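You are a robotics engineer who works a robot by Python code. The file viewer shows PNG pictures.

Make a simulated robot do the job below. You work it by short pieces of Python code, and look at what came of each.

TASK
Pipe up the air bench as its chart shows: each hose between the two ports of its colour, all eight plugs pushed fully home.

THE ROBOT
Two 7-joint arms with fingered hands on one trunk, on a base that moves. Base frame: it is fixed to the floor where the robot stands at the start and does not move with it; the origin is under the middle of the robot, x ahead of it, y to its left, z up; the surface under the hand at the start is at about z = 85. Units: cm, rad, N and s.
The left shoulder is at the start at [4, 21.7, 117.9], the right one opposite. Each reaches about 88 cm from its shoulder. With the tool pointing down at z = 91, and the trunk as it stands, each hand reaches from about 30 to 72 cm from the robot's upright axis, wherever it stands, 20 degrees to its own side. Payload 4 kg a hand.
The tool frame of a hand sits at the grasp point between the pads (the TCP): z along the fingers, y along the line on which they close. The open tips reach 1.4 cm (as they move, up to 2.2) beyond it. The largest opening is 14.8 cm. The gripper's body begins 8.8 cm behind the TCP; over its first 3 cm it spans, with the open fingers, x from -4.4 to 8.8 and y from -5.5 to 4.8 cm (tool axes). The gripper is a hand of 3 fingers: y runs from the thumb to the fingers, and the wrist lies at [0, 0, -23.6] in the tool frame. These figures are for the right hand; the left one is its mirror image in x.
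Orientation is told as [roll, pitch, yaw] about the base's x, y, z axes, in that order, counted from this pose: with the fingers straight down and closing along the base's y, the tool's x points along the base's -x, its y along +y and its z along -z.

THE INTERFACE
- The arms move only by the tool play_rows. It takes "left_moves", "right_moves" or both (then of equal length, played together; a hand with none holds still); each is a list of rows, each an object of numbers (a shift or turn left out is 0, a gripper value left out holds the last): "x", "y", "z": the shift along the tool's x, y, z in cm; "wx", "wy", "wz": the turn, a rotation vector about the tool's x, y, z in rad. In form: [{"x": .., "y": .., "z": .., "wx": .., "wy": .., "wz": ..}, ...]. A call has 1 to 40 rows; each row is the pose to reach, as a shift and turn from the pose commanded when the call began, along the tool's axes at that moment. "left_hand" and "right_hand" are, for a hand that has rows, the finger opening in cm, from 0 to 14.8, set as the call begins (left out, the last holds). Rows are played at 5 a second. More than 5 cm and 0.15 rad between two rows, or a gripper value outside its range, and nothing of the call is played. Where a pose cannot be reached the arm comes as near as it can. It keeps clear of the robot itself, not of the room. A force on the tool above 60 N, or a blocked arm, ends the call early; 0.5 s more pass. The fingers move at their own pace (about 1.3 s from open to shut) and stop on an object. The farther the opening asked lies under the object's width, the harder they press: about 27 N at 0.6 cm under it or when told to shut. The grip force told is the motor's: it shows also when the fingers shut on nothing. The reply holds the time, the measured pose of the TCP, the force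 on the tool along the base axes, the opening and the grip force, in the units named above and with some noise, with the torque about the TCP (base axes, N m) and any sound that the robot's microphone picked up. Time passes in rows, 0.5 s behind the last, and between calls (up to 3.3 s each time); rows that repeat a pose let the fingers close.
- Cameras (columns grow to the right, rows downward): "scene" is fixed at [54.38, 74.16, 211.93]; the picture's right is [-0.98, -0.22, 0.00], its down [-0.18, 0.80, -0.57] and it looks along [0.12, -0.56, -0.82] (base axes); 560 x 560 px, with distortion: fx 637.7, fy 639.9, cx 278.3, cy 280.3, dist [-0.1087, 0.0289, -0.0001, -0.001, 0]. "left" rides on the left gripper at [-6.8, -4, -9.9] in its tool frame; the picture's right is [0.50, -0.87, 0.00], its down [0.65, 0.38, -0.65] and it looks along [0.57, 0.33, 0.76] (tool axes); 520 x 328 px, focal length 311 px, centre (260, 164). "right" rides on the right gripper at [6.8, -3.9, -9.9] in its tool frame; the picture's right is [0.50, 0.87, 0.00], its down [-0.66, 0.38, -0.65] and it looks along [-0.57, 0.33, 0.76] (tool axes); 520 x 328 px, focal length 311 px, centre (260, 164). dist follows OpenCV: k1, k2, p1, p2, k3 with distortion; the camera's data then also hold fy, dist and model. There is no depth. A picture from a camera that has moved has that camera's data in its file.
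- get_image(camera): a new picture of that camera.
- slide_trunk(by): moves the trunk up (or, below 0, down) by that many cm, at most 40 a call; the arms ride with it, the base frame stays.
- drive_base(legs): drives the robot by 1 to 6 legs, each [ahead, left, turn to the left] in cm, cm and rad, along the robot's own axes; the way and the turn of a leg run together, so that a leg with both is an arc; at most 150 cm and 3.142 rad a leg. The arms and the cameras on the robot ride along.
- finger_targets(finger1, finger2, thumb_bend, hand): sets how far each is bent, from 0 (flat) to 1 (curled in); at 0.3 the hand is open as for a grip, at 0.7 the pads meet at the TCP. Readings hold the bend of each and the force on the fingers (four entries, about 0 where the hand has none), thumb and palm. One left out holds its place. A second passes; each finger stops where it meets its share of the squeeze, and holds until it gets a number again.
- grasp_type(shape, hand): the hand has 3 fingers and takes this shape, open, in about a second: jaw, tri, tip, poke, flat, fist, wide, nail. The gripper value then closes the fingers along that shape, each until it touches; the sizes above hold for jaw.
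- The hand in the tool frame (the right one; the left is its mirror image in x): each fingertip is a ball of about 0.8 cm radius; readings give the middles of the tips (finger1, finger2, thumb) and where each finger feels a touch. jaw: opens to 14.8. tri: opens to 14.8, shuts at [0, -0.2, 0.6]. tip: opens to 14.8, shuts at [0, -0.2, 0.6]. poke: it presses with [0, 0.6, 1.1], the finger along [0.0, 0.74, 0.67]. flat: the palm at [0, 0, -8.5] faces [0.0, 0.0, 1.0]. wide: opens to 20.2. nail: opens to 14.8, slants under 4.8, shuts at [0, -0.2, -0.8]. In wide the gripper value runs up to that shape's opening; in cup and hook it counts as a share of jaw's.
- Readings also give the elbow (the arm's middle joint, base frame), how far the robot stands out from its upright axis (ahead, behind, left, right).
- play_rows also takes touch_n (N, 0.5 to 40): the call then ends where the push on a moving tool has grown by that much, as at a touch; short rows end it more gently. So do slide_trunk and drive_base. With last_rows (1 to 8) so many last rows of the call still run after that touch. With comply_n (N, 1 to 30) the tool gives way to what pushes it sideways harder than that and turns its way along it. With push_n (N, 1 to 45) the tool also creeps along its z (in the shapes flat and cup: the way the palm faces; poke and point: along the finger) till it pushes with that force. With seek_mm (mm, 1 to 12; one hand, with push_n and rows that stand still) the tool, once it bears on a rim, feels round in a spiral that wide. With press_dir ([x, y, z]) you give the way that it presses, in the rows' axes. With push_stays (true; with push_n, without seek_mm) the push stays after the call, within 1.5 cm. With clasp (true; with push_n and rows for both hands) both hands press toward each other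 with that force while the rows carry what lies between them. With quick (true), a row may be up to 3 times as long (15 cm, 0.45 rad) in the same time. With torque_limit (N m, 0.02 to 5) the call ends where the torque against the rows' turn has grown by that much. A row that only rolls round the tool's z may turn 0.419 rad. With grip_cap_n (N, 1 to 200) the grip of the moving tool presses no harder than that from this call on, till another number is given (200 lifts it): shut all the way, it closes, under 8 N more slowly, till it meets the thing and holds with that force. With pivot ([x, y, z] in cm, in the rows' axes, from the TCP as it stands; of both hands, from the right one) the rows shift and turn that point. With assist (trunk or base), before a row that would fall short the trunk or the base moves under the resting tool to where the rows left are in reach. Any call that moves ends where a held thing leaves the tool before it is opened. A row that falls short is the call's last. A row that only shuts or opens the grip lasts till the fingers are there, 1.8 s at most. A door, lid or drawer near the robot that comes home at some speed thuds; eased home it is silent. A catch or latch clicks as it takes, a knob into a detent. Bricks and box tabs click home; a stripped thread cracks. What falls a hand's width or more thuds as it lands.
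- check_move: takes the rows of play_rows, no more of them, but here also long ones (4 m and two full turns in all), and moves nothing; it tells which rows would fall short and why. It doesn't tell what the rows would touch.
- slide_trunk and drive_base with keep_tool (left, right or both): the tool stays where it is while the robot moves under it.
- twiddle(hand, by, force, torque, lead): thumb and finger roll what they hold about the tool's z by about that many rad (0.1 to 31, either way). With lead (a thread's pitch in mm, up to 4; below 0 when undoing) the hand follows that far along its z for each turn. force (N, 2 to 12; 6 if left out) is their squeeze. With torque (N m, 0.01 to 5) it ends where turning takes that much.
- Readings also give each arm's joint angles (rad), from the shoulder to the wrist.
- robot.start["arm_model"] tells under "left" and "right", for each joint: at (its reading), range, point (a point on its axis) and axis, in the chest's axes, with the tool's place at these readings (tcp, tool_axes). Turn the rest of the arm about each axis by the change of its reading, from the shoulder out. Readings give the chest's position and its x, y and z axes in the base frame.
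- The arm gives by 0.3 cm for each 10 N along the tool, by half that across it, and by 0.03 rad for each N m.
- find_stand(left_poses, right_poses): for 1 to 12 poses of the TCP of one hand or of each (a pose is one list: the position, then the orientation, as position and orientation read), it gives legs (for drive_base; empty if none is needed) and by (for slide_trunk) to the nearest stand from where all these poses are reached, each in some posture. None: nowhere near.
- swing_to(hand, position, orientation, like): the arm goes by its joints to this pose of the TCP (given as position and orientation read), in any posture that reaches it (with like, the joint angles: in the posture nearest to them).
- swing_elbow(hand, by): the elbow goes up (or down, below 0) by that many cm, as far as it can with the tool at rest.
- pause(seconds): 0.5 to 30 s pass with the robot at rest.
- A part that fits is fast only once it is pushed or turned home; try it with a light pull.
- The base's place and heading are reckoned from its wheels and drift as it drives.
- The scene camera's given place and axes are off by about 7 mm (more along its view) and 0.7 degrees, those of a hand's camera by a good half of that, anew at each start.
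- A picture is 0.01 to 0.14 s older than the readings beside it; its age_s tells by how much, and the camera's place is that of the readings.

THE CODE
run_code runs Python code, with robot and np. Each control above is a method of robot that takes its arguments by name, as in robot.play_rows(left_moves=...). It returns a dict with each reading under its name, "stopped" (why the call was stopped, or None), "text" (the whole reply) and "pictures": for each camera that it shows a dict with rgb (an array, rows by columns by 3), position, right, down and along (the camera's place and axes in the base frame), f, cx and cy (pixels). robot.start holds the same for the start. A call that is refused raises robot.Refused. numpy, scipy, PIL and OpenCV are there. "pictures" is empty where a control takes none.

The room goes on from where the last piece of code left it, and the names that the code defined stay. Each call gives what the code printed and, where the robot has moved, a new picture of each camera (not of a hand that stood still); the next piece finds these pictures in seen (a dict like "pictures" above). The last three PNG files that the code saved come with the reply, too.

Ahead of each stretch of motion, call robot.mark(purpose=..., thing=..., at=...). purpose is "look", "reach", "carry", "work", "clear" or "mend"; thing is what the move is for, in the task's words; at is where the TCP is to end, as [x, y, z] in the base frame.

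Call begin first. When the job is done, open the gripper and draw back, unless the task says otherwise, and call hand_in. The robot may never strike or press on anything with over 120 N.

Request:
begin()

```text
The code runs in /workdir/runs/start0.
time_s: 0.0
left_position: [52.22, 20.16, 122.66]
left_orientation: [-0.001, -0.001, 0.0]
left_wrist_force: [0.3, -0.4, -0.6]
left_wrist_torque: [0.0, 0.0, -0.01]
left_finger_gap: 14.81
left_grasp_force: 0.0
left_shape: jaw
left_bend: [0.3, 0.3, 0.3]
left_finger forces: [0.0, 0.0, 0.0, 0.0, 0.1, 0.0]
left_fingertips: [[-7.08, 4.11, 0.61], [7.12, 4.1, 0.63], [0.02, -8.24, 0.64]]
left_joint angles: [2.292, 0.487, -1.92, 1.271, -1.766, 2.215, -1.623]
left_elbow: [29.91, 36.21, 139.26]
right_position: [35.29, -14.73, 113.76]
right_orientation: [0.003, 0.002, -0.001]
right_wrist_force: [0.2, -0.3, -0.3]
right_wrist_torque: [-0.03, -0.02, -0.01]
right_finger_gap: 14.78
right_grasp_force: 0.0
right_shape: jaw
right_bend: [0.3, 0.3, 0.3]
right_finger forces: [0.0, 0.0, 0.1, 0.0, 0.0, 0.0]
right_fingertips: [[7.06, 4.08, 0.61], [-7.07, 4.15, 0.6], [-0.01, -8.24, 0.51]]
right_joint angles: [1.883, 0.635, -1.236, 2.129, -1.944, 2.354, 2.306]
right_elbow: [33.6, -41.11, 128.32]
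trunk travel left (down, up): [-35.0, 15.6]
robot x, y, heading: [0.07, -0.27, -0.004]
stands out: [61.7, 27.6, 44.1, 48.2]
chest position: [0.51, 0.12, 117.85]
chest axes: [[1.0, 0.0, -0.0044], [0.0, 1.0, 0.0], [0.0044, 0.0, 1.0]]
at 0 s; pictures: scene, right, left
```

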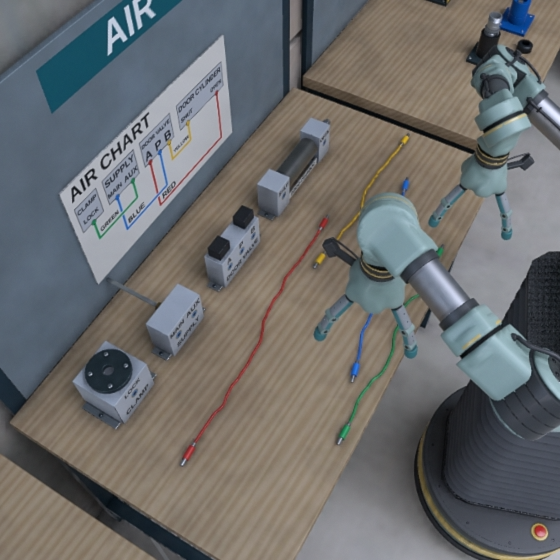

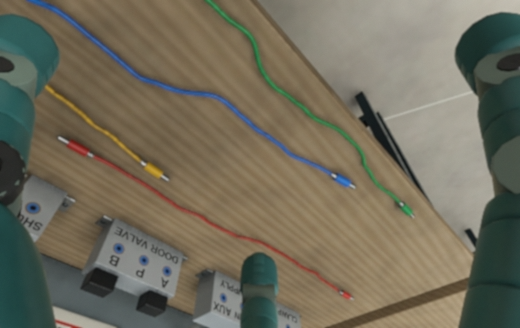

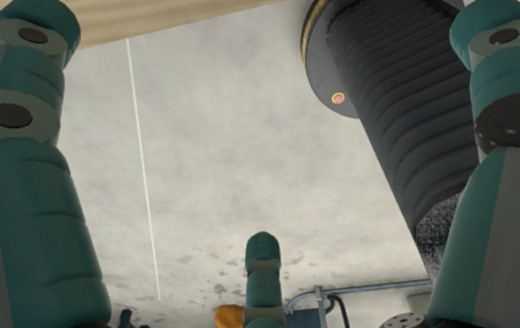

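```python
import numpy as np, cv2
from PIL import Image
S=robot.start
print(S.keys())
for k,v in S['pictures'].items():
    print(k,{a:(b if a!='rgb' else b.shape) for a,b in v.items()})
def crop(p,x0,y0,x1,y1,s,name):
    im=Image.fromarray(p['rgb'] if isinstance(p,dict) else p).crop((x0,y0,x1,y1)).resize((int((x1-x0)*s),int((y1-y0)*s)),Image.BICUBIC); im.save(name)
P=S['pictures']
crop(P['scene'],40,20,260,300,4,'a.png')
crop(P['scene'],60,100,350,440,3.5,'b.png')
crop(P['right'],0,0,520,328,2.5,'c.png')
print(S['arm_model'])
```

```text
dict_keys(['stopped', 'text', 'time_s', 'left_position', 'left_orientation', 'left_wrist_force', 'left_wrist_torque', 'left_finger_gap', 'left_grasp_force', 'left_shape', 'left_bend', 'left_finger forces', 'left_fingertips', 'left_joint angles', 'left_elbow', 'right_position', 'right_orientation', 'right_wrist_force', 'right_wrist_torque', 'right_finger_gap', 'right_grasp_force', 'right_shape', 'right_bend', 'right_finger forces', 'right_fingertips', 'right_joint angles', 'right_elbow', 'trunk travel left (down, up)', 'robot x, y, heading', 'stands out', 'chest position', 'chest axes', 'pictures', 'arm_model'])
scene {'position': array([ 54.38,  74.16, 211.93]), 'right': array([-0.9761, -0.2175,  0.    ]), 'down': array([-0.1781,  0.7993, -0.574 ]), 'along': array([ 0.1248, -0.5603, -0.8189]), 'f': 637.7, 'cx': 278.3, 'cy': 280.3, 'fy': 639.9, 'dist': array([-1.087e-01,  2.890e-02, -1.000e-04, -1.000e-03,  0.000e+00]), 'model': 'radial', 'age_s': 0.026, 'rgb': (560, 560, 3)}
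right {'position': array([ 28.57, -18.56, 123.67]), 'right': array([-0.4985,  0.8668,  0.0014]), 'down': array([0.6565, 0.3765, 0.6536]), 'along': array([ 0.566 ,  0.3268, -0.7568]), 'f': 311.3, 'cx': 260.0, 'cy': 164.0, 'age_s': 0.043, 'rgb': (328, 520, 3)}
left {'position': array([ 59.11,  16.25, 132.56]), 'right': array([-5.007e-01, -8.656e-01, -4.000e-04]), 'down': array([-0.6551,  0.3788,  0.6536]), 'along': array([-0.5656,  0.3276, -0.7568]), 'f': 311.3, 'cx': 260.0, 'cy': 164.0, 'age_s': 0.029, 'rgb': (328, 520, 3)}
{'left': {'at': [2.29092, 0.48625, -1.92056, 1.2713, -1.76558, 2.21465, -1.62316], 'range': [[-1.15192, 2.96706], [-0.40143, 2.56563], [-2.56563, 2.56563], [0.03491, 2.51327], [-2.86234, 2.86234], [-2.86234, 2.86234], [-3.00197, 3.00197]], 'point': [[3.48, 14.65, 0.1], [3.48, 21.66, 0.1], [10.73, 26.78, 6.52], [29.33, 36.23, 21.6], [37.19, 32.48, 25.08], [50.91, 20.09, 28.97], [50.96, 20.09, 23.47]], 'axis': [[0.0, -1.0, 0.0], [-0.6628, 0.0, 0.7488], [-0.662, -0.4673, -0.586], [0.5028, 0.303, -0.8096], [-0.7264, 0.6558, -0.2057], [-0.0495, 0.8647, 0.4998], [-0.008, 0.0, 1.0]], 'slides': [False, False, False, False, False, False, False], 'tcp': [51.1, 20.09, 5.4], 'tool_axes': [[-1.0, -0.0001, -0.008], [-0.0001, 1.0, 0.0], [0.008, 0.0, -1.0]]}, 'right': {'at': [1.88321, 0.63565, -1.23534, 2.12948, -1.94342, 2.3548, 2.30575], 'range': [[-1.15192, 2.96706], [-0.40143, 2.56563], [-2.56563, 2.56563], [0.03491, 2.51327], [-2.86234, 2.86234], [-2.86234, 2.86234], [-3.00197, 3.00197]], 'point': [[3.48, -14.64, 0.1], [3.48, -21.65, 0.1], [11.86, -28.16, 2.85], [32.7, -41.05, 10.72], [34.97, -32.83, 14.63], [34.21, -14.71, 19.93], [34.24, -14.71, 14.43]], 'axis': [[0.0, -1.0, 0.0], [0.3116, 0.0, -0.9502], [0.7646, -0.5937, 0.2508], [-0.48, -0.2648, 0.8363], [-0.0405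, 0.959, 0.2804], [-0.5757, 0.6444, -0.5033], [0.0071, 0.0015, -1.0]], 'slides': [False, False, False, False, False, False, False], 'tcp': [34.37, -14.68, -3.64], 'tool_axes': [[-1.0, 0.0022, -0.0071], [0.0021, 1.0, 0.0015], [0.0071, 0.0015, -1.0]]}}
at 0 s; pictures: a.png, b.png, c.png
```

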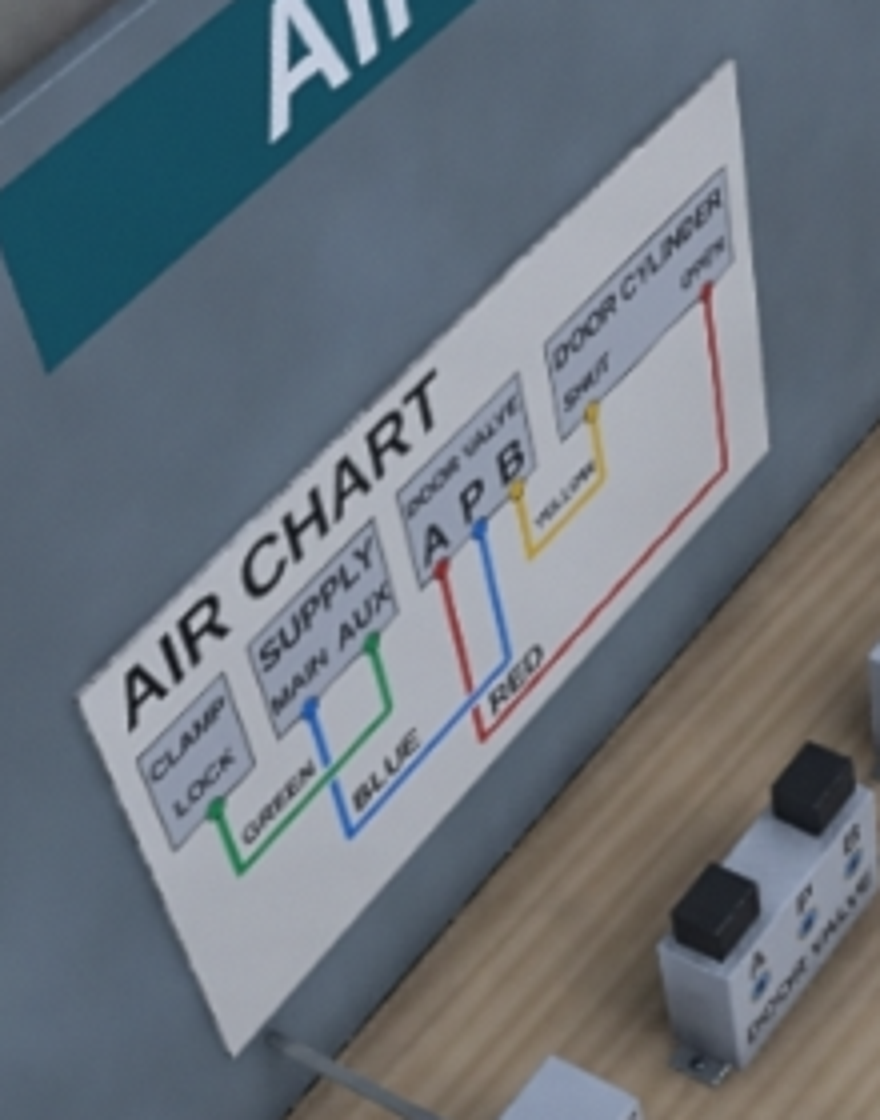

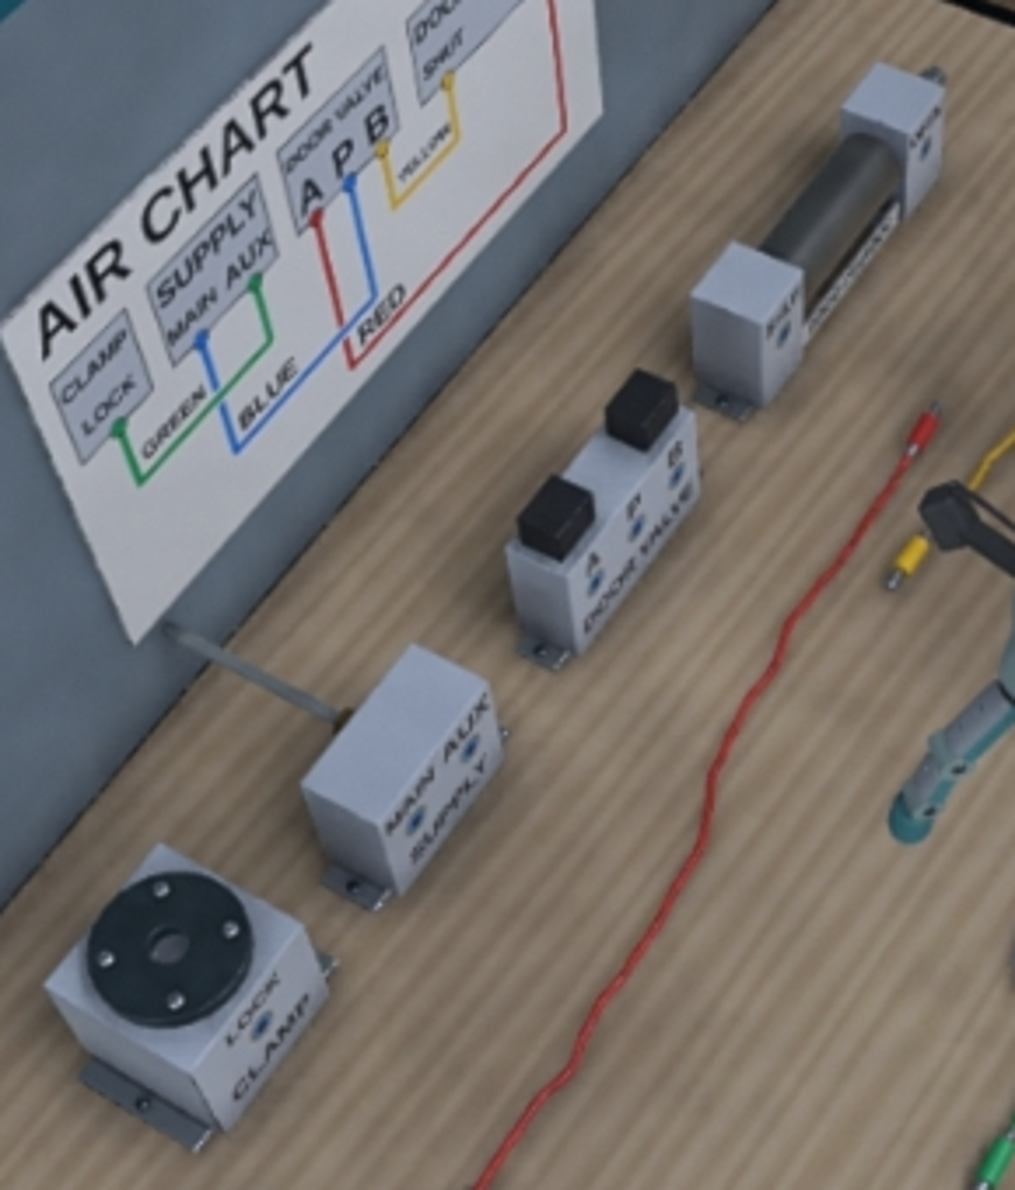

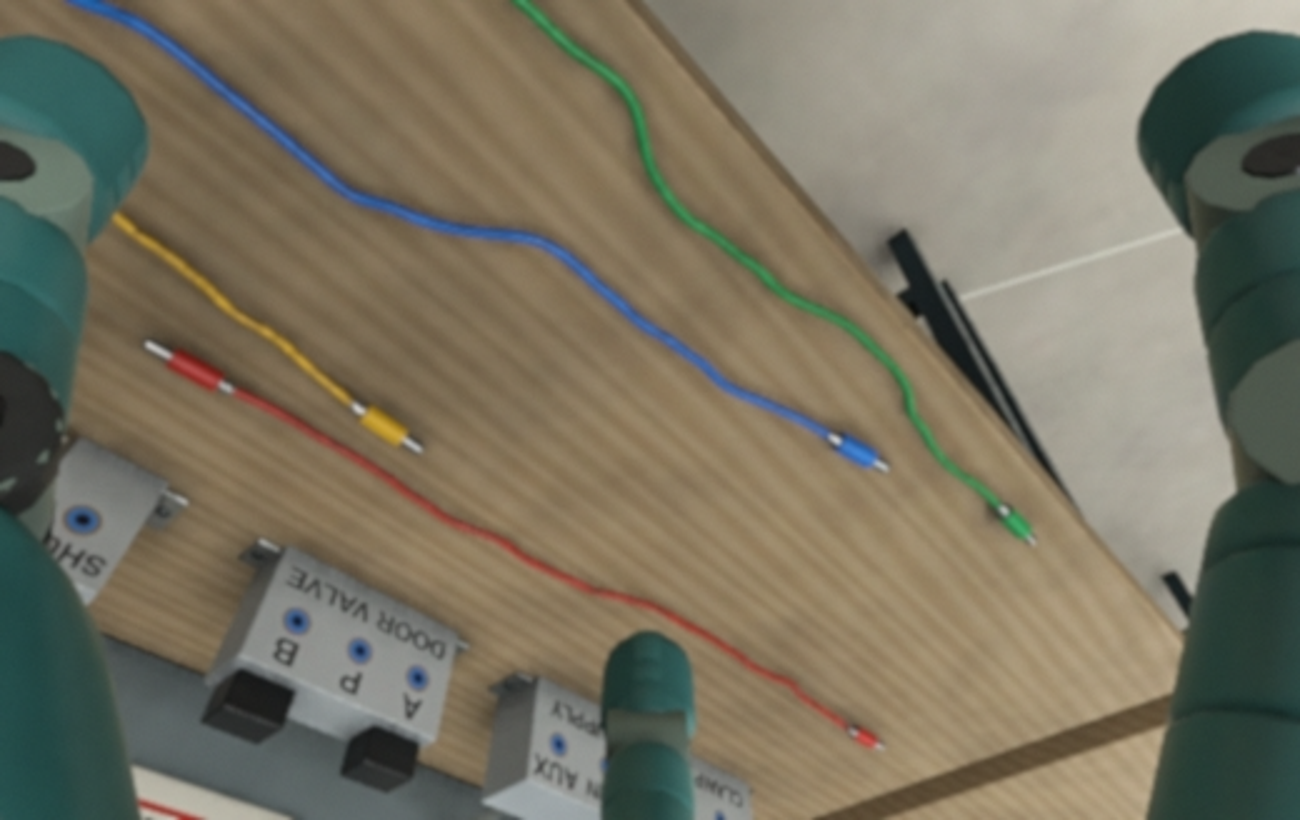

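```python
def ray(p,u,v):
    f=p['f']; fy=p.get('fy',f)
    if 'dist' in p:
        K=np.array([[f,0,p['cx']],[0,fy,p['cy']],[0,0,1]])
        x,y=cv2.undistortPoints(np.array([[[u,v]]],float),K,np.array(p['dist']))[0,0]
    else: x,y=(u-p['cx'])/f,(v-p['cy'])/fy
    d=np.array(p['along'])+x*np.array(p['right'])+y*np.array(p['down'])
    return np.array(p['position'],float),d/np.linalg.norm(d)
def onz(p,u,v,z):
    o,d=ray(p,u,v); return o+d*(z-o[2])/d[2]
def proj(p,X):
    X=np.array(X,float)-p['position']; x,y,z=X@p['right'],X@p['down'],X@p['along']
    x/=z;y/=z
    if 'dist' in p:
        k1,k2,p1,p2,k3=p['dist']; r2=x*x+y*y; s=1+k1*r2+k2*r2*r2+k3*r2**3
        x,y=x*s+2*p1*x*y+p2*(r2+2*x*x), y*s+p1*(r2+2*y*y)+2*p2*x*y
    return np.array([p['cx']+p['f']*x,p['cy']+p.get('fy',p['f'])*y])
def tri(obs):
    A=np.zeros((3,3));b=np.zeros(3);R=[]
    for p,u,v in obs:
        o,d=ray(p,u,v);M=np.eye(3)-np.outer(d,d);A+=M;b+=M@o;R.append((o,M))
    X=np.linalg.solve(A,b); return X,[float(np.linalg.norm(M@(X-o))) for o,M in R]
np.set_printoptions(precision=2,suppress=True)
sc,rc=P['scene'],P['right']
def B(x,y): return (60+x/3.5-0.5,100+y/3.5-0.5)
def C(x,y): return (x/2.5-0.5,y/2.5-0.5)
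pts={'SHUT':(B(785,334),C(82,519)),'B':(B(678,476),C(296,621)),'P':(B(637,527),C(359,650)),'A':(B(595,582),C(418,678)),'AUX':(B(471,749),C(558,744)),'LOCK':(B(262,1025),C(720,817)),
'redtip':(B(937,405),C(146,344)),'yeltip':(B(890,587),C(423,450))}
for k,(a,b) in pts.items():
    print(k,tri([(sc,*a),(rc,*b)]))
crop(P['scene'],290,110,490,310,5,'a.png')
crop(P['scene'],150,300,450,500,4,'b.png')
for uv in [(11,424),(302,88),(476,152),(298,560),(258,560),(380,420)]: print(uv,onz(sc,*uv,85))
```

```text
SHUT (array([ 76.31, -31.19,  93.44]), [1.1305805598382568, 1.1305805598382364])
B (array([ 80.68, -17.43,  93.23]), [0.9013445939630789, 0.9013445939630566])
P (array([ 82.29, -12.66,  93.13]), [0.9275990482896501, 0.9275990482896662])
A (array([83.85, -7.72, 93.09]), [0.89904968501327, 0.8990496850132601])
AUX (array([88.22,  6.08, 92.83]), [0.7103574423317932, 0.7103574423317904])
LOCK (array([94.82, 26.67, 92.33]), [0.6966998893639735, 0.6966998893639643])
redtip (array([ 64.88, -30.84,  89.22]), [1.0377803763375915, 1.0377803763375886])
yeltip (array([ 65.14, -14.67,  89.  ]), [0.8385139948971252, 0.8385139948971558])
(11, 424) [121.46  36.36  85.  ]
(302, 88) [ 82.36 -85.53  85.  ]
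(476, 152) [ 27.91 -68.95  85.  ]
(298, 560) [56.07 49.32 85.  ]
(258, 560) [63.45 50.96 85.  ]
(380, 420) [44.79 17.85 85.  ]
at 0 s; pictures: a.png, b.png
```

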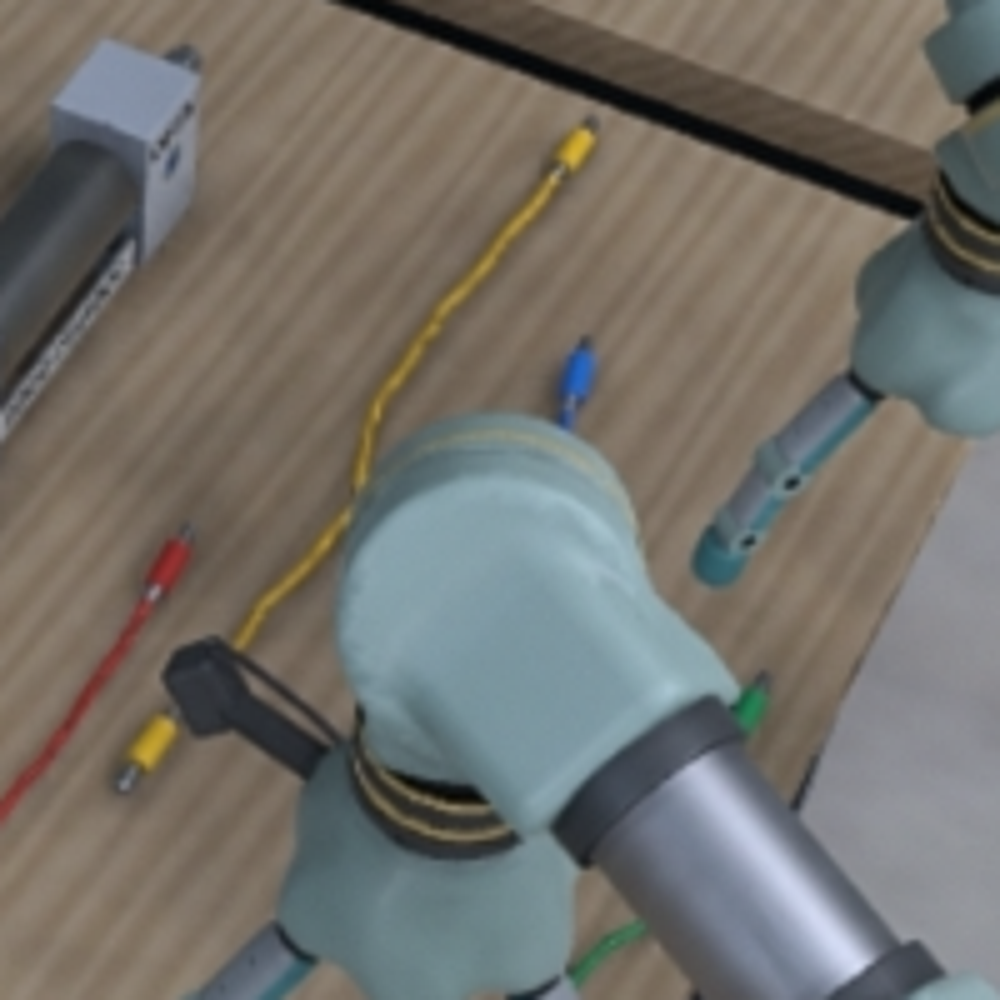

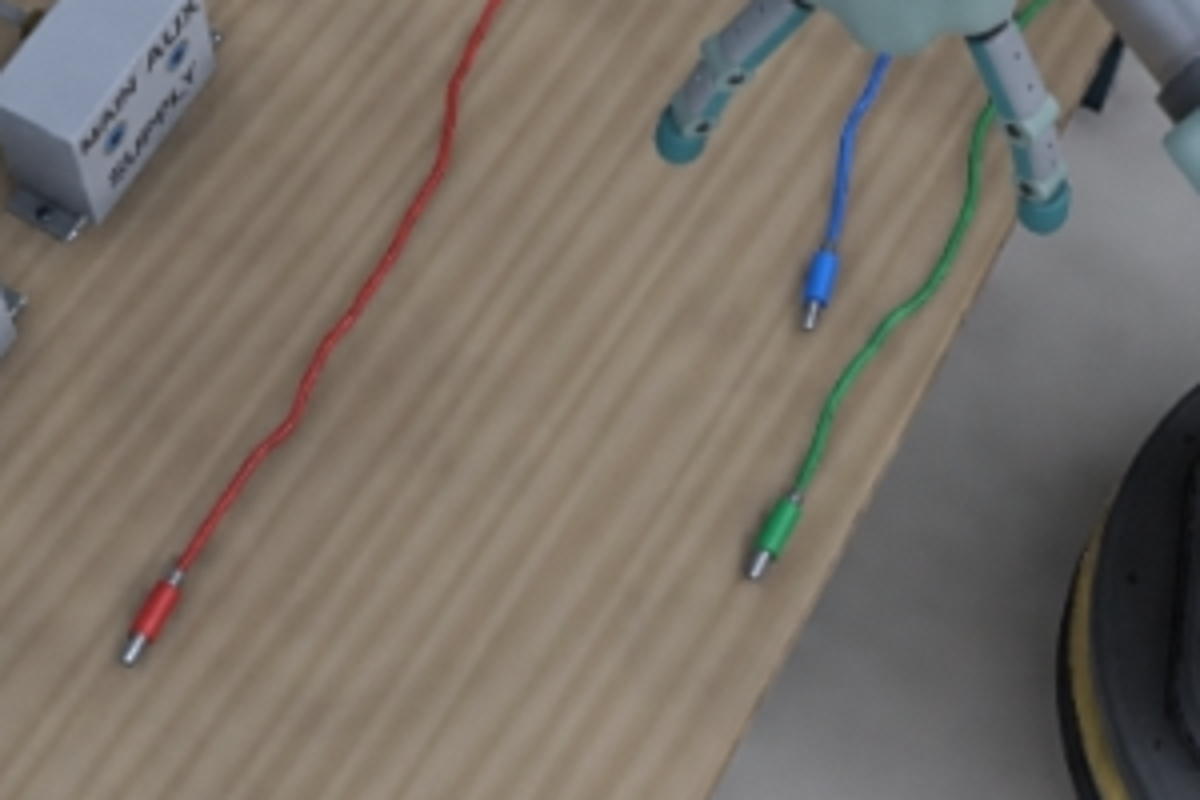

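```python
def grab(cam,n=6):
    ps=[]
    for i in range(n):
        r=robot.get_image(camera=cam); ps.append(r['pictures'][cam])
    p=dict(ps[-1]); p['rgb']=np.clip(np.mean([q['rgb'].astype(float) for q in ps],0)+0.5,0,255).astype(np.uint8)
    for k in ('position','right','down','along'): p[k]=np.mean([q[k] for q in ps],0)
    return p,r
sc0,r=grab('scene'); rc0,r2=grab('right'); lc0,r3=grab('left')
print(r2['text']); print(r2.keys())
from PIL import ImageDraw
def tiles(items,name,half=16,s=10,cols=4):
    # items: (pic,u,v,label)
    W=2*half*s; rows=(len(items)+cols-1)//cols
    out=Image.new('RGB',(W*min(cols,len(items)),W*rows))
    for i,(p,u,v,l) in enumerate(items):
        M=np.array([[1/s,0,u-half+0.5/s],[0,1/s,v-half+0.5/s]])
        im=cv2.warpAffine(p['rgb'],M,(W,W),flags=cv2.INTER_CUBIC|cv2.WARP_INVERSE_MAP)
        im=Image.fromarray(im); d=ImageDraw.Draw(im); c=W/2
        d.line([(c-6,c),(c+6,c)],fill=(255,0,255)); d.line([(c,c-6),(c,c+6)],fill=(255,0,255))
        d.text((3,3),f'{l} ({u:.1f},{v:.1f})',fill=(255,255,0)); d.rectangle([0,0,W-1,W-1],outline=(0,0,0))
        out.paste(im,((i%cols)*W,(i//cols)*W))
    out.save(name)
from scipy.spatial.transform import Rotation as Rot
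R0=np.diag([-1.,1,-1])
def Rof(o): return Rot.from_euler('xyz',o).as_matrix()@R0
def ori(R): return Rot.from_matrix(R@R0.T).as_euler('xyz')
def pose(r,h): return np.array(r[h+'_position'],float),Rof(r[h+'_orientation'])
it=[]
for h in ('left','right'):
    p,R=pose(S,h)
    for t in S[h+'_fingertips'][:2]:
        X=p+R@np.array(t); uv=proj(sc0,X); it.append((sc0,*uv,h)); print(X,uv)
tiles(it,'a.png')
for h,c in (('right',rc0),('left',lc0)):
    p,R=pose(S,h)
    print([proj(c,p+R@np.array(t)) for t in S[h+'_fingertips']])
crop(rc0,0,0,520,328,3,'c.png')
crop(sc0,300,150,560,410,4.5,'b.png')
```

```text
taken
dict_keys(['stopped', 'text', 'taken', 'pictures'])
[ 59.3   24.27 122.05] [315.98 348.05]
[ 45.1   24.26 122.02] [403.87 364.97]
[ 28.23 -10.64 113.18] [499.18 247.81]
[ 42.36 -10.59 113.16] [428.8  235.71]
[array([471.3 ,  40.59]), array([260.37, 251.91]), array([42.13, 40.47])]
[array([50.92, 46.43]), array([261.44, 253.43]), array([474.65,  45.02])]
at 0 s; pictures: a.png, c.png, b.png
```

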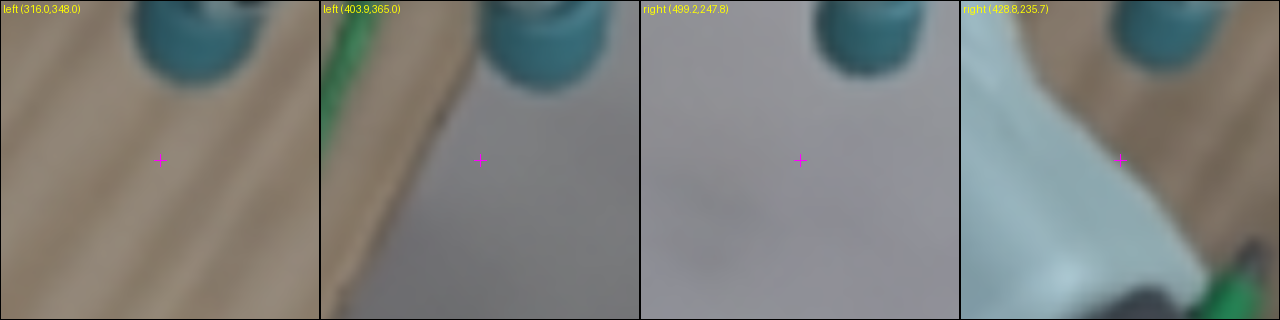

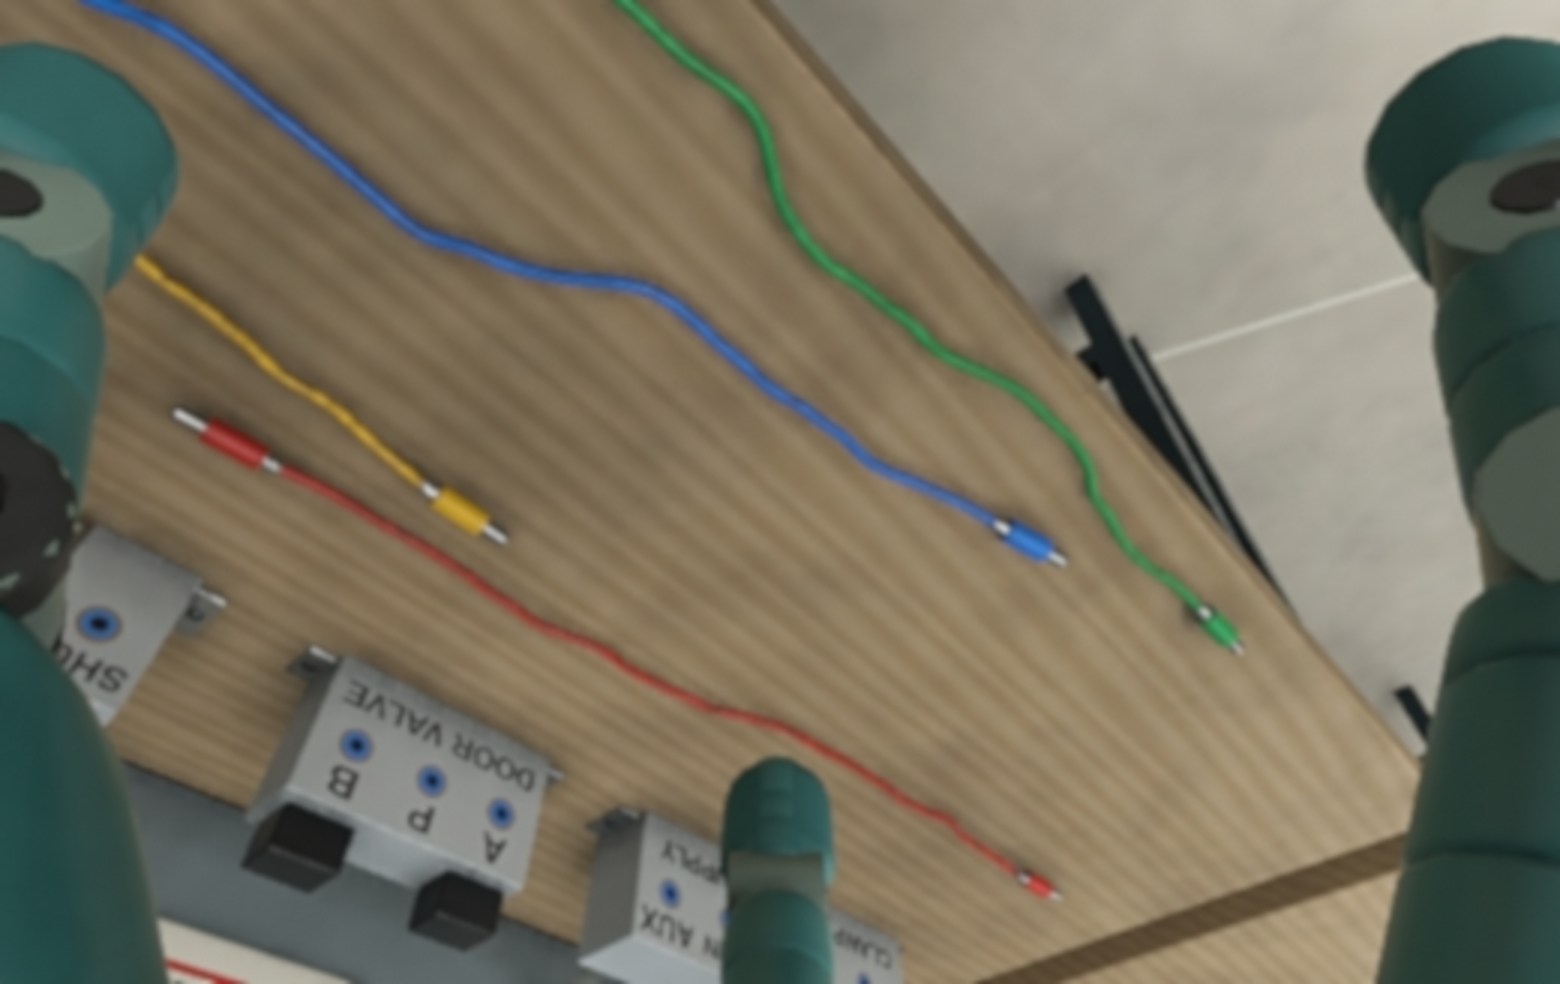

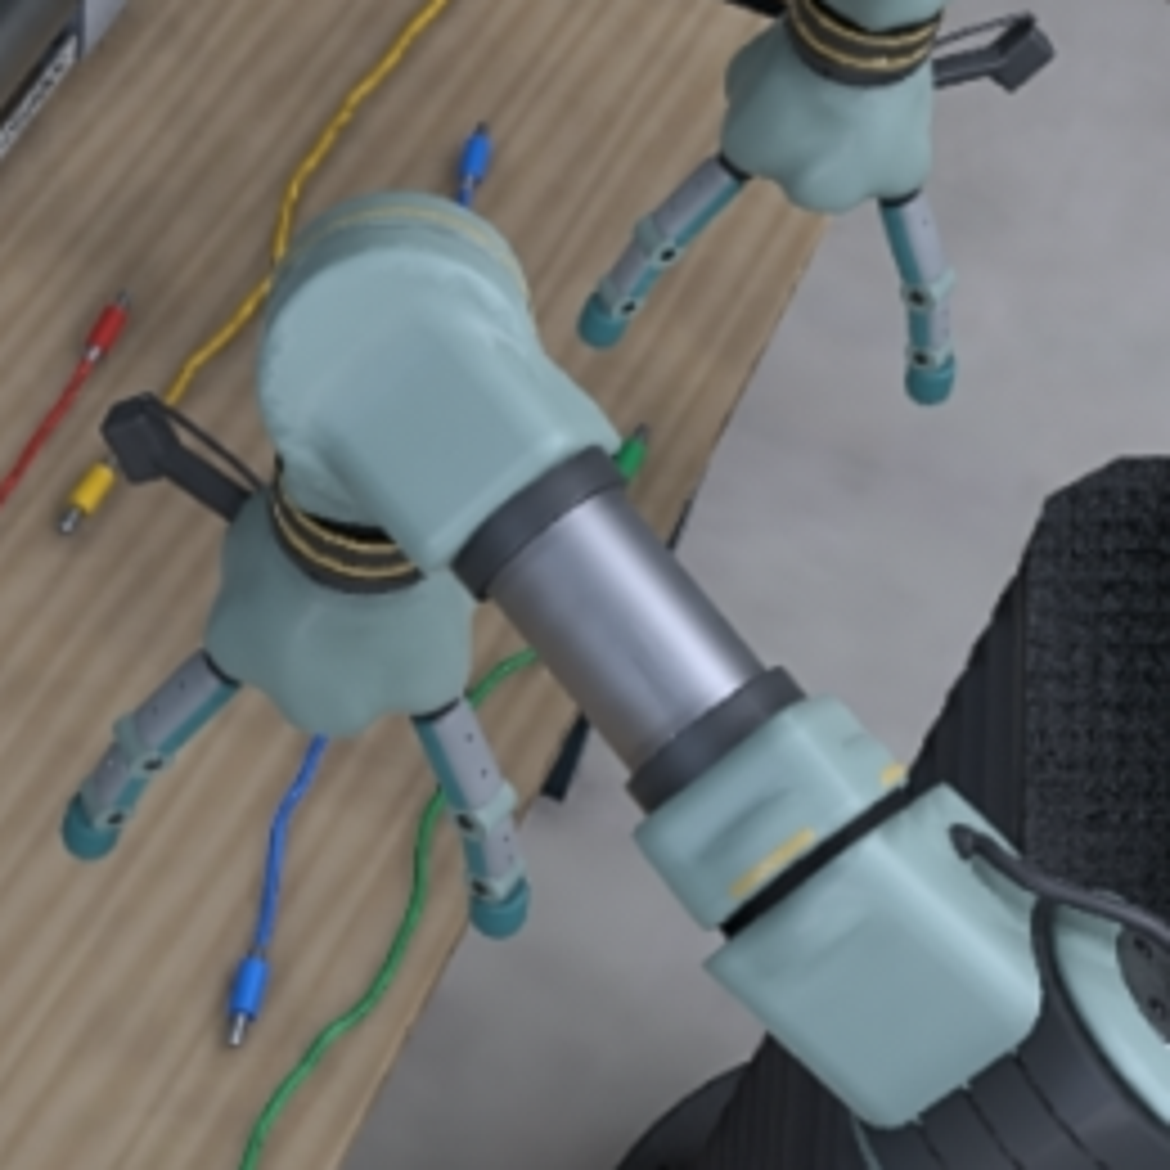

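```python
from scipy import ndimage as ndi
from scipy.optimize import least_squares
def cmap(rgb,col):
    r,g,b=[rgb[...,i].astype(float) for i in range(3)]
    if col=='red': return r-np.maximum(g,b)*1.15-10
    if col=='green': return g-np.maximum(r,b)
    if col=='blue': return b-r-10
    if col=='yellow': return np.minimum(r,g*1.2)-b*1.45-5
def body(p,u,v,col,half=14,s=6,opn=0.62):
    W=2*half*s
    M=np.array([[1/s,0,u-half+0.5/s],[0,1/s,v-half+0.5/s]])
    im=cv2.warpAffine(p['rgb'],M,(W,W),flags=cv2.INTER_CUBIC|cv2.WARP_INVERSE_MAP)
    m=cmap(im,col); bg=np.median(m); mk=m>(bg+0.5*(np.percentile(m,99.3)-bg))
    mk=ndi.binary_fill_holes(mk)
    dt=ndi.distance_transform_edt(mk); rr=dt.max()*opn
    mk=(ndi.distance_transform_edt(dt<rr)<=rr)&mk
    lab,n=ndi.label(mk); c=ndi.center_of_mass(mk,lab,range(1,n+1))
    k=int(np.argmin([np.hypot(a-W/2,b-W/2) for a,b in c])); cy,cx=c[k]
    return np.array([u-half+(cx+0.5)/s,v-half+(cy+0.5)/s])
def port(p,u,v,half=8,s=8):
    W=2*half*s
    for it in range(2):
        M=np.array([[1/s,0,u-half+0.5/s],[0,1/s,v-half+0.5/s]])
        im=cv2.warpAffine(p['rgb'],M,(W,W),flags=cv2.INTER_CUBIC|cv2.WARP_INVERSE_MAP).astype(float)
        m=(im[...,2]-im[...,0])/(im.sum(2)+30); bg=np.median(m); mk=m>(bg+0.5*(np.percentile(m,99)-bg))
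        mk=ndi.binary_fill_holes(mk); lab,n=ndi.label(mk); c=ndi.center_of_mass(mk,lab,range(1,n+1)); ar=ndi.sum(mk,lab,range(1,n+1))
        k=int(np.argmax(ar)); pts=np.argwhere(lab==k+1)[:,::-1].astype(np.int32); hull=cv2.convexHull(pts); mo=cv2.moments(hull)
        cx,cy=mo['m10']/mo['m00'],mo['m01']/mo['m00']
        u,v=u-half+(cx+0.5)/s,v-half+(cy+0.5)/s
    return np.array([u,v])
so={'SHUT':B(785,334),'B':B(678,476),'P':B(637,527),'A':B(595,582),'AUX':B(471,749),'MAIN':B(416,820),'LOCK':B(262,1025),'OPEN':B(926,147)}
so={k:port(sc0,*v,half=5) for k,v in so.items()}
ro={'SHUT':C(82,519),'B':C(296,621),'P':C(359,650),'A':C(418,678),'AUX':C(558,744)}
ro={k:port(rc0,*v,half=10) for k,v in ro.items()}
sp={'redR':(323.5,223),'redL':(189,452.5),'yellowL':(319.5,258.5),'yellowR':(404.5,139.5),'blueL':(355,369.5),'blueR':(405.5,185),'greenL':(344.5,431.5),'greenR':(440,251)}
for k,v in sp.items(): so[k]=body(sc0,*v,k[:-1])
rp={'redR':(78,147.5),'redL':(346.5,295),'yellowL':(153.5,170),'blueL':(342,180),'greenL':(406,209.5)}
for k,v in rp.items(): ro[k]=body(rc0,*v,k[:-1],half=18)
tiles([(sc0,*v,k) for k,v in so.items()],'a.png',half=14,s=8,cols=6)
tiles([(rc0,*v,k) for k,v in ro.items()],'b.png',half=20,s=6,cols=5)
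```

```text
at 0 s; pictures: a.png, b.png
```

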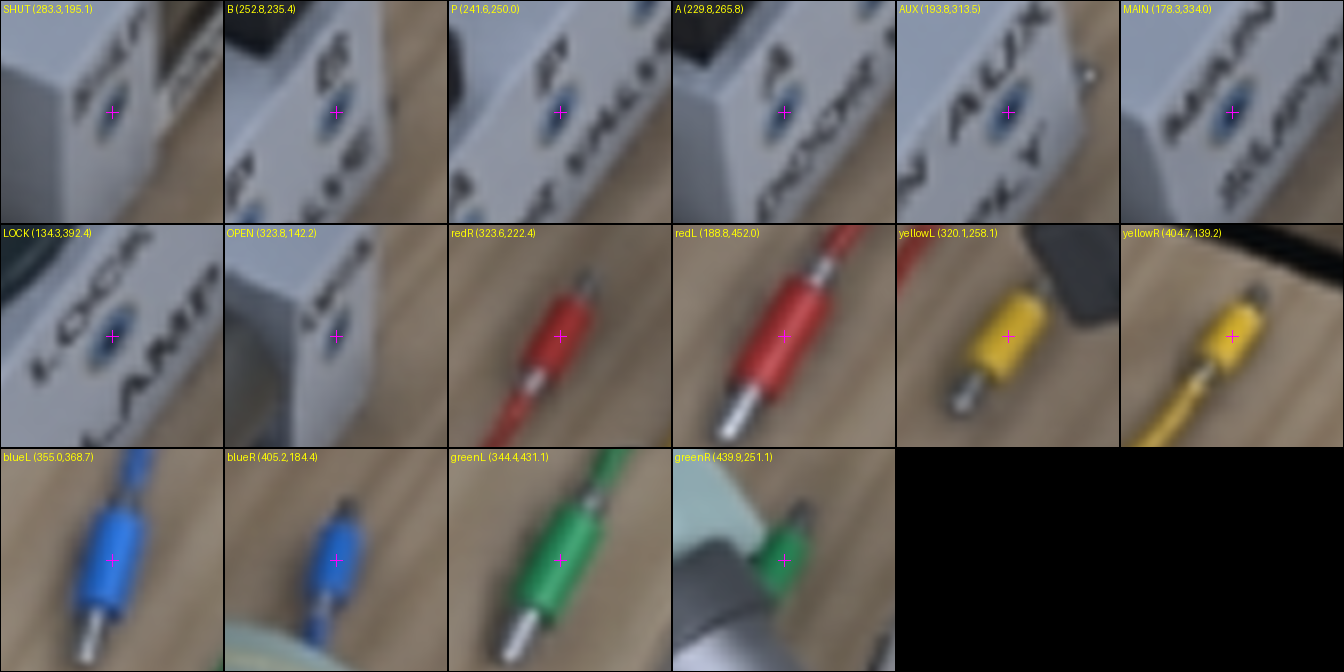

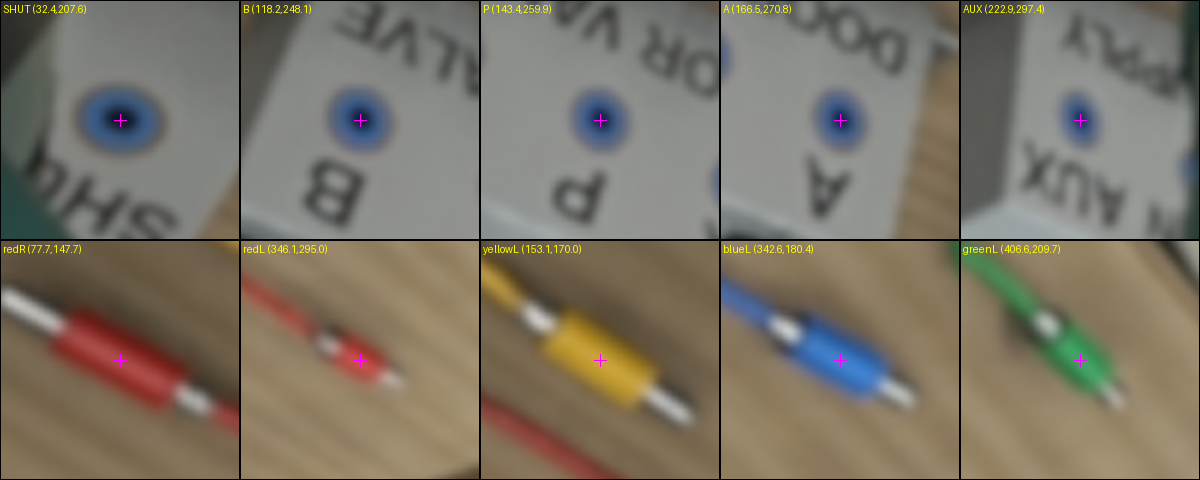

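```python
def fix(p,e):
    # e: 3 shift (cam axes), 3 rotvec (cam axes)
    A=np.array([p['right'],p['down'],p['along']]).T
    U,_,Vt=np.linalg.svd(A); A=U@Vt
    q=dict(p); q['position']=np.array(p['position'])+A@e[:3]; A2=A@Rot.from_rotvec(e[3:]).as_matrix()
    q['right'],q['down'],q['along']=A2.T; return q
tipobs=[]
for (h,i),uv in {('left',0):(319.3,335.4),('left',1):(410.3,352.8),('right',0):(505.8,235.0),('right',1):(433.1,222.3)}.items():
    p,R=pose(S,h); tipobs.append((p+R@np.array(S[h+'_fingertips'][i]),np.array(uv)))
pn=['SHUT','B','P','A','AUX','MAIN','LOCK','OPEN']; gn=list(sp)
def unpack(x):
    L={}
    for i,k in enumerate(pn+gn): L[k]=np.array([x[14+2*i],x[15+2*i],x[12] if k in pn else x[13]])
    return x[:6],x[6:12],L
def res(x):
    es,er,L=unpack(x); s=fix(sc0,es); c=fix(rc0,er); o=[]
    o+=list(es/np.array([.7,.7,1.2,.012,.012,.012])); o+=list(er/np.array([.4,.4,.4,.007,.007,.007]))
    for X,uv in tipobs: o+=list((proj(s,X)-uv)/0.8)
    for k,uv in so.items(): o+=list((proj(s,L[k])-uv)/0.3)
    for k,uv in ro.items(): o+=list((proj(c,L[k])-uv)/0.4)
    return np.array(o)
x0=np.r_[np.zeros(12),91,86,np.concatenate([onz(sc0,*so[k],91 if k in pn else 86)[:2] for k in pn+gn])]
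sol=least_squares(res,x0); es,er,L=unpack(sol.x)
np.set_printoptions(precision=3,suppress=True,linewidth=160)
print(es,er,sol.cost); print(sol.fun.round(1))
sd=np.sqrt(np.diag(np.linalg.inv(sol.jac.T@sol.jac))); print(sd[:16])
Pp=np.array([L[k][:2] for k in pn]); u_,s_,vt=np.linalg.svd(Pp-Pp.mean(0)); t=vt[0]*np.sign(vt[0][1]); n=np.array([t[1],-t[0]]); print('yaw',np.arctan2(n[1],n[0]))
for k,v in L.items(): print(k,v,'n,t=',round(v[:2]@n,2),round(v[:2]@t,2))
s=fix(sc0,es); zt=sol.x[13]-0.7
for uv in [(11,424),(302,88),(476,152),(298,560),(258,560),(380,420)]:
    v=onz(s,*uv,zt); print(uv,v,v[:2]@n,v[:2]@t)
```

```text
[ 0.182  0.586  0.989 -0.014 -0.008  0.005] [0.088 0.076 0.651 0.002 0.002 0.006] 9.543905952914466
[ 0.3  0.8  0.8 -1.2 -0.6  0.4  0.2  0.2  1.6  0.4  0.3  0.8  1.2  0.6 -1.6 -0.2 -0.9 -0.4  1.   0.5 -0.2  0.1 -0.1 -0.6 -0.1  0.2 -0.1 -0.2 -0.1 -0.8 -0.
  0.  -0.   0.  -0.  -0.  -0.   0.8  0.3  0.4  0.1 -0.2  0.   0.   0.5 -0.2  0.   0.  -0.2  0.3  0.  -0.  -0.  -0.2  0.4 -0.2 -0.1 -0.3  0.2 -0.1  0.9  0.1
 -0.5  0.  -0.7  0.5  0.1  0.1  0.   0.7 -0.2 -0.5]
[0.442 0.4   0.583 0.004 0.004 0.004 0.298 0.356 0.201 0.003 0.004 0.003 0.418 0.433 0.297 0.468]
yaw -0.30499731622739706
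SHUT [ 77.331 -30.377  91.287] n,t= 82.88 -5.75
B [ 81.725 -16.441  91.287] n,t= 82.89 8.86
P [ 83.242 -11.597  91.287] n,t= 82.88 13.93
A [84.787 -6.671 91.287] n,t= 82.88 19.1
AUX [89.219  7.374 91.287] n,t= 82.89 33.82
MAIN [90.982 13.076 91.287] n,t= 82.86 39.79
LOCK [95.712 28.121 91.287] n,t= 82.85 55.56
OPEN [ 70.766 -51.091  91.287] n,t= 82.84 -27.48
redR [ 66.367 -27.425  86.871] n,t= 71.54 -6.23
redL [82.13  36.341 86.871] n,t= 67.43 59.33
yellowL [ 65.229 -16.46   86.871] n,t= 67.16 3.89
yellowR [ 49.512 -61.828  86.871] n,t= 65.79 -44.11
blueL [52.479 10.855 86.871] n,t= 46.8 26.11
blueR [ 47.63  -44.786  86.871] n,t= 58.88 -28.42
greenL [52.439 25.285 86.871] n,t= 42.43 39.87
greenR [ 36.997 -24.736  86.871] n,t= 42.72 -12.48
(11, 424) [120.693  38.941  86.171] 103.42884112261765 73.3867267806769
(302, 88) [ 81.972 -78.022  86.171] 101.61802027083756 -49.80555346986077
(476, 152) [ 29.467 -62.009  86.171] 46.72796087823421 -50.29847985046217
(298, 560) [56.585 51.649 86.171] 38.46361981367817 66.25691749511425
(258, 560) [63.816 53.245 86.171] 44.882302036464765 69.950747730501
(380, 420) [45.592 21.072 86.171] 37.16033120852744 33.79061635830845
at 0 s; pictures: none, as the robot has not moved
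```

```python
YAW=-0.305; n=np.array([np.cos(YAW),np.sin(YAW)]); t=np.array([-n[1],n[0]])
def nt(v): return np.array([v[:2]@n,v[:2]@t,v[2]])
def xy(a,b,z): return np.r_[a*n+b*t,z]
c=fix(rc0,er)
for uv in [(358,93),(422,192),(379,113),(468,230)]: print(uv,nt(onz(c,*uv,3)))
for uv in [(424,326),(431,310)]: print(uv,nt(onz(s,*uv,3)))
for uv in [(255,0),(340,92),(473,255)]: print('edge',nt(onz(c,*uv,86.1)))
# column outline at table height from left cam
for uv in [(336,45),(350,90),(370,140),(400,220)]:
    o,d=ray(lc0,*uv); dd=d[:2]/np.linalg.norm(d[:2]); k=-(o[:2]@d[:2])/(d[:2]@d[:2]); X=o+k*d; print('col',X,np.linalg.norm(X[:2]))
AM=S['arm_model']
def fk(h,q):
    m=AM[h]; R=np.eye(3); p=np.zeros(3); pts=[];axs=[]
    for i in range(7):
        a=np.array(m['axis'][i]); a=a/np.linalg.norm(a); c_=np.array(m['point'][i])
        pts.append(R@c_+p); axs.append(R@a)
        Ri=Rot.from_rotvec(a*(q[i]-m['at'][i])).as_matrix()
        p=p+R@(c_-Ri@c_); R=R@Ri
    return R@np.array(m['tcp'])+p, R@np.array(m['tool_axes']).T, np.array(pts),np.array(axs)
def ik(h,pt,Rt,q0,iters=60):
    q=np.array(q0,float); rg=np.array(AM[h]['range'])
    for _ in range(iters):
        p,R,pts,axs=fk(h,q); e=np.r_[pt-p,20*Rot.from_matrix(Rt@R.T).as_rotvec()]
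        if np.linalg.norm(e)<0.02: break
        J=np.vstack([np.cross(axs,p-pts).T,20*axs.T])
        w=np.ones(7)
        for rep in range(3):
            Jw=J*w; dq=w*(Jw.T@np.linalg.solve(Jw@Jw.T+1.0*np.eye(6),e))
            bad=((q+dq>rg[:,1]-0.03)&(dq>0))|((q+dq<rg[:,0]+0.03)&(dq<0))
            if not (bad&(w>0)).any(): break
            w[bad]=0
        dq*=min(1,0.2/np.abs(dq).max()); q=np.clip(q+dq,rg[:,0]+0.02,rg[:,1]-0.02)
    return q,np.linalg.norm(e)
def Rtool(h,az,tilt=0.):
    # plug points along azimuth az; camera behind; fingers lean forward by tilt
    R=Rot.from_euler('z',az).as_matrix()@Rot.from_euler('y',-tilt).as_matrix()
    return R@(R0 if h=='right' else Rot.from_euler('z',np.pi).as_matrix()@R0)
print(Rtool('right',0,0.3))
def sim(h,base,way,q=None,zc=117.85):
    q=np.array(AM[h]['at'] if q is None else q); p,R,_,_=fk(h,q)
    az0=way[0]
    prev=(p,)+way[0]
    for nm,P_,az,tl in way[1:]:
        pt=np.array(P_)-np.array([base[0]+0.5,base[1],zc]); worst=0
        for f in np.linspace(0,1,16)[1:]:
            q,e=ik(h,prev[0]+(pt-prev[0])*f,Rtool(h,prev[1]+(az-prev[1])*f,prev[2]+(tl-prev[2])*f),q); worst=max(worst,e)
        prev=(pt,az,tl); print(f'{nm:8s} err {e:.2f} worst {worst:.2f}',q.round(2),fk(h,q)[2][3].round(0))
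    return q
H=np.pi/2; tl=0.25
sim('right',(14,12),[(0,0),('redR',(71.5,-6.2,87),-H,tl),('OPEN',(80.5,-27.5,91.3),0,tl),('yelL',(67.2,3.9,87),H,tl),('B',(80.5,8.9,91.3),0,tl),('yelR',(66,-35,87),-H,tl),('SHUT',(80.5,-5.7,91.3),0,tl),('blueR',(58.9,-28.4,87),-H,tl),('P',(80.5,13.9,91.3),0,tl),('greenR',(48,10,87),-H,tl),('AUX',(80.5,33.8,91.3),0,tl)])
sim('left',(14,12),[(-np.pi,0),('redL',(68,36,87),H,tl),('A',(80.5,19.1,91.3),0,tl),('blueL',(46.8,26.1,87),H,tl),('MAIN',(80.5,39.8,91.3),0,tl),('greenL',(42.4,39.9,87),H,tl),('LOCK',(80.5,55.6,91.3),0,tl),('greenR',(48,10,87),-H,tl),('AUX',(80.5,33.8,91.3),0,tl)])
```

```text
(358, 93) [45.039 66.9    3.   ]
(422, 192) [ 51.039 144.053   3.   ]
(379, 113) [43.369 81.951  3.   ]
(468, 230) [ 44.575 196.81    3.   ]
(424, 326) [ 43.71 -43.82   3.  ]
(431, 310) [ 44.111 -51.711   3.   ]
edge [39.08  -2.679 86.1  ]
edge [38.436 12.896 86.1  ]
edge [38.931 64.312 86.1  ]
col [-0.805 12.342 -5.339] 12.368537019719815
col [-0.341 14.889 34.772] 14.892656513099846
col [-0.168 15.61  63.404] 15.611053669847095
col [ 0.118 16.669 91.047] 16.66976354148868
[[-0.955  0.     0.296]
 [ 0.     1.     0.   ]
 [-0.296  0.    -0.955]]
redR     err 3.34 worst 3.34 [ 1.33  0.3  -1.33  1.06 -2.81  2.34  2.91] [ 38. -30.  -8.]
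OPEN     err 0.00 worst 2.13 [ 1.38  0.72 -1.3   0.99 -2.33  1.65  1.33] [ 33. -44.  -4.]
yelL     err 0.00 worst 0.00 [ 1.33  0.5  -1.46  1.55 -2.13  1.61  0.55] [ 36. -36.  -7.]
B        err 0.00 worst 0.00 [ 1.41  0.09 -1.35  0.97 -2.57  1.79  1.87] [ 40. -22.  -5.]
yelR     err 0.00 worst 0.00 [ 1.16  0.97 -1.18  1.45 -2.75  2.1   2.84] [ 25. -50.  -8.]
SHUT     err 0.00 worst 0.00 [ 1.38  0.42 -1.33  1.18 -2.51  1.77  1.75] [ 38. -34.  -5.]
blueR    err 1.54 worst 1.54 [ 1.04  1.03 -1.08  1.81 -2.79  2.29  2.94] [ 22. -52.  -9.]
P        err 0.01 worst 1.14 [ 1.42 -0.05 -1.35  0.82 -2.57  1.77  1.87] [ 40. -17.  -5.]
greenR   err 13.60 worst 13.60 [ 1.27  0.04 -1.45  1.35 -2.81  2.82  2.88] [ 39. -20. -10.]
AUX      err 6.49 worst 11.74 [ 1.44 -0.3  -1.5   0.76 -2.46  1.45  2.27] [37. -8. -4.]
redL     err 5.86 worst 5.86 [ 1.4   0.46 -1.5   1.13 -2.52  2.23  2.88] [37. 35. -5.]
A        err 0.00 worst 4.97 [ 1.49  0.2  -1.54  1.06 -2.33  1.65  1.95] [40. 26. -3.]
blueL    err 11.33 worst 11.33 [ 1.04  0.59 -1.11  1.98 -2.82  2.75  2.96] [ 32.  40. -15.]
MAIN     err 0.00 worst 9.33 [ 1.39  0.6  -1.35  1.17 -2.4   1.7   1.61] [35. 40. -5.]
greenL   err 8.69 worst 8.69 [ 0.68  1.02 -0.69  2.27 -2.78  2.66  2.91] [ 18.  52. -14.]
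LOCK     err 0.00 worst 6.88 [ 1.39  0.73 -1.29  0.88 -2.3   1.63  1.2 ] [32. 44. -4.]
greenR   err 0.00 worst 0.01 [ 1.27  0.35 -1.53  2.18 -2.43  1.73  1.28] [ 37.  31. -10.]
AUX      err 0.00 worst 0.00 [ 1.36  0.5  -1.29  1.19 -2.51  1.78  1.68] [36. 36. -6.]
at 0 s; pictures: none, as the robot has not moved
```

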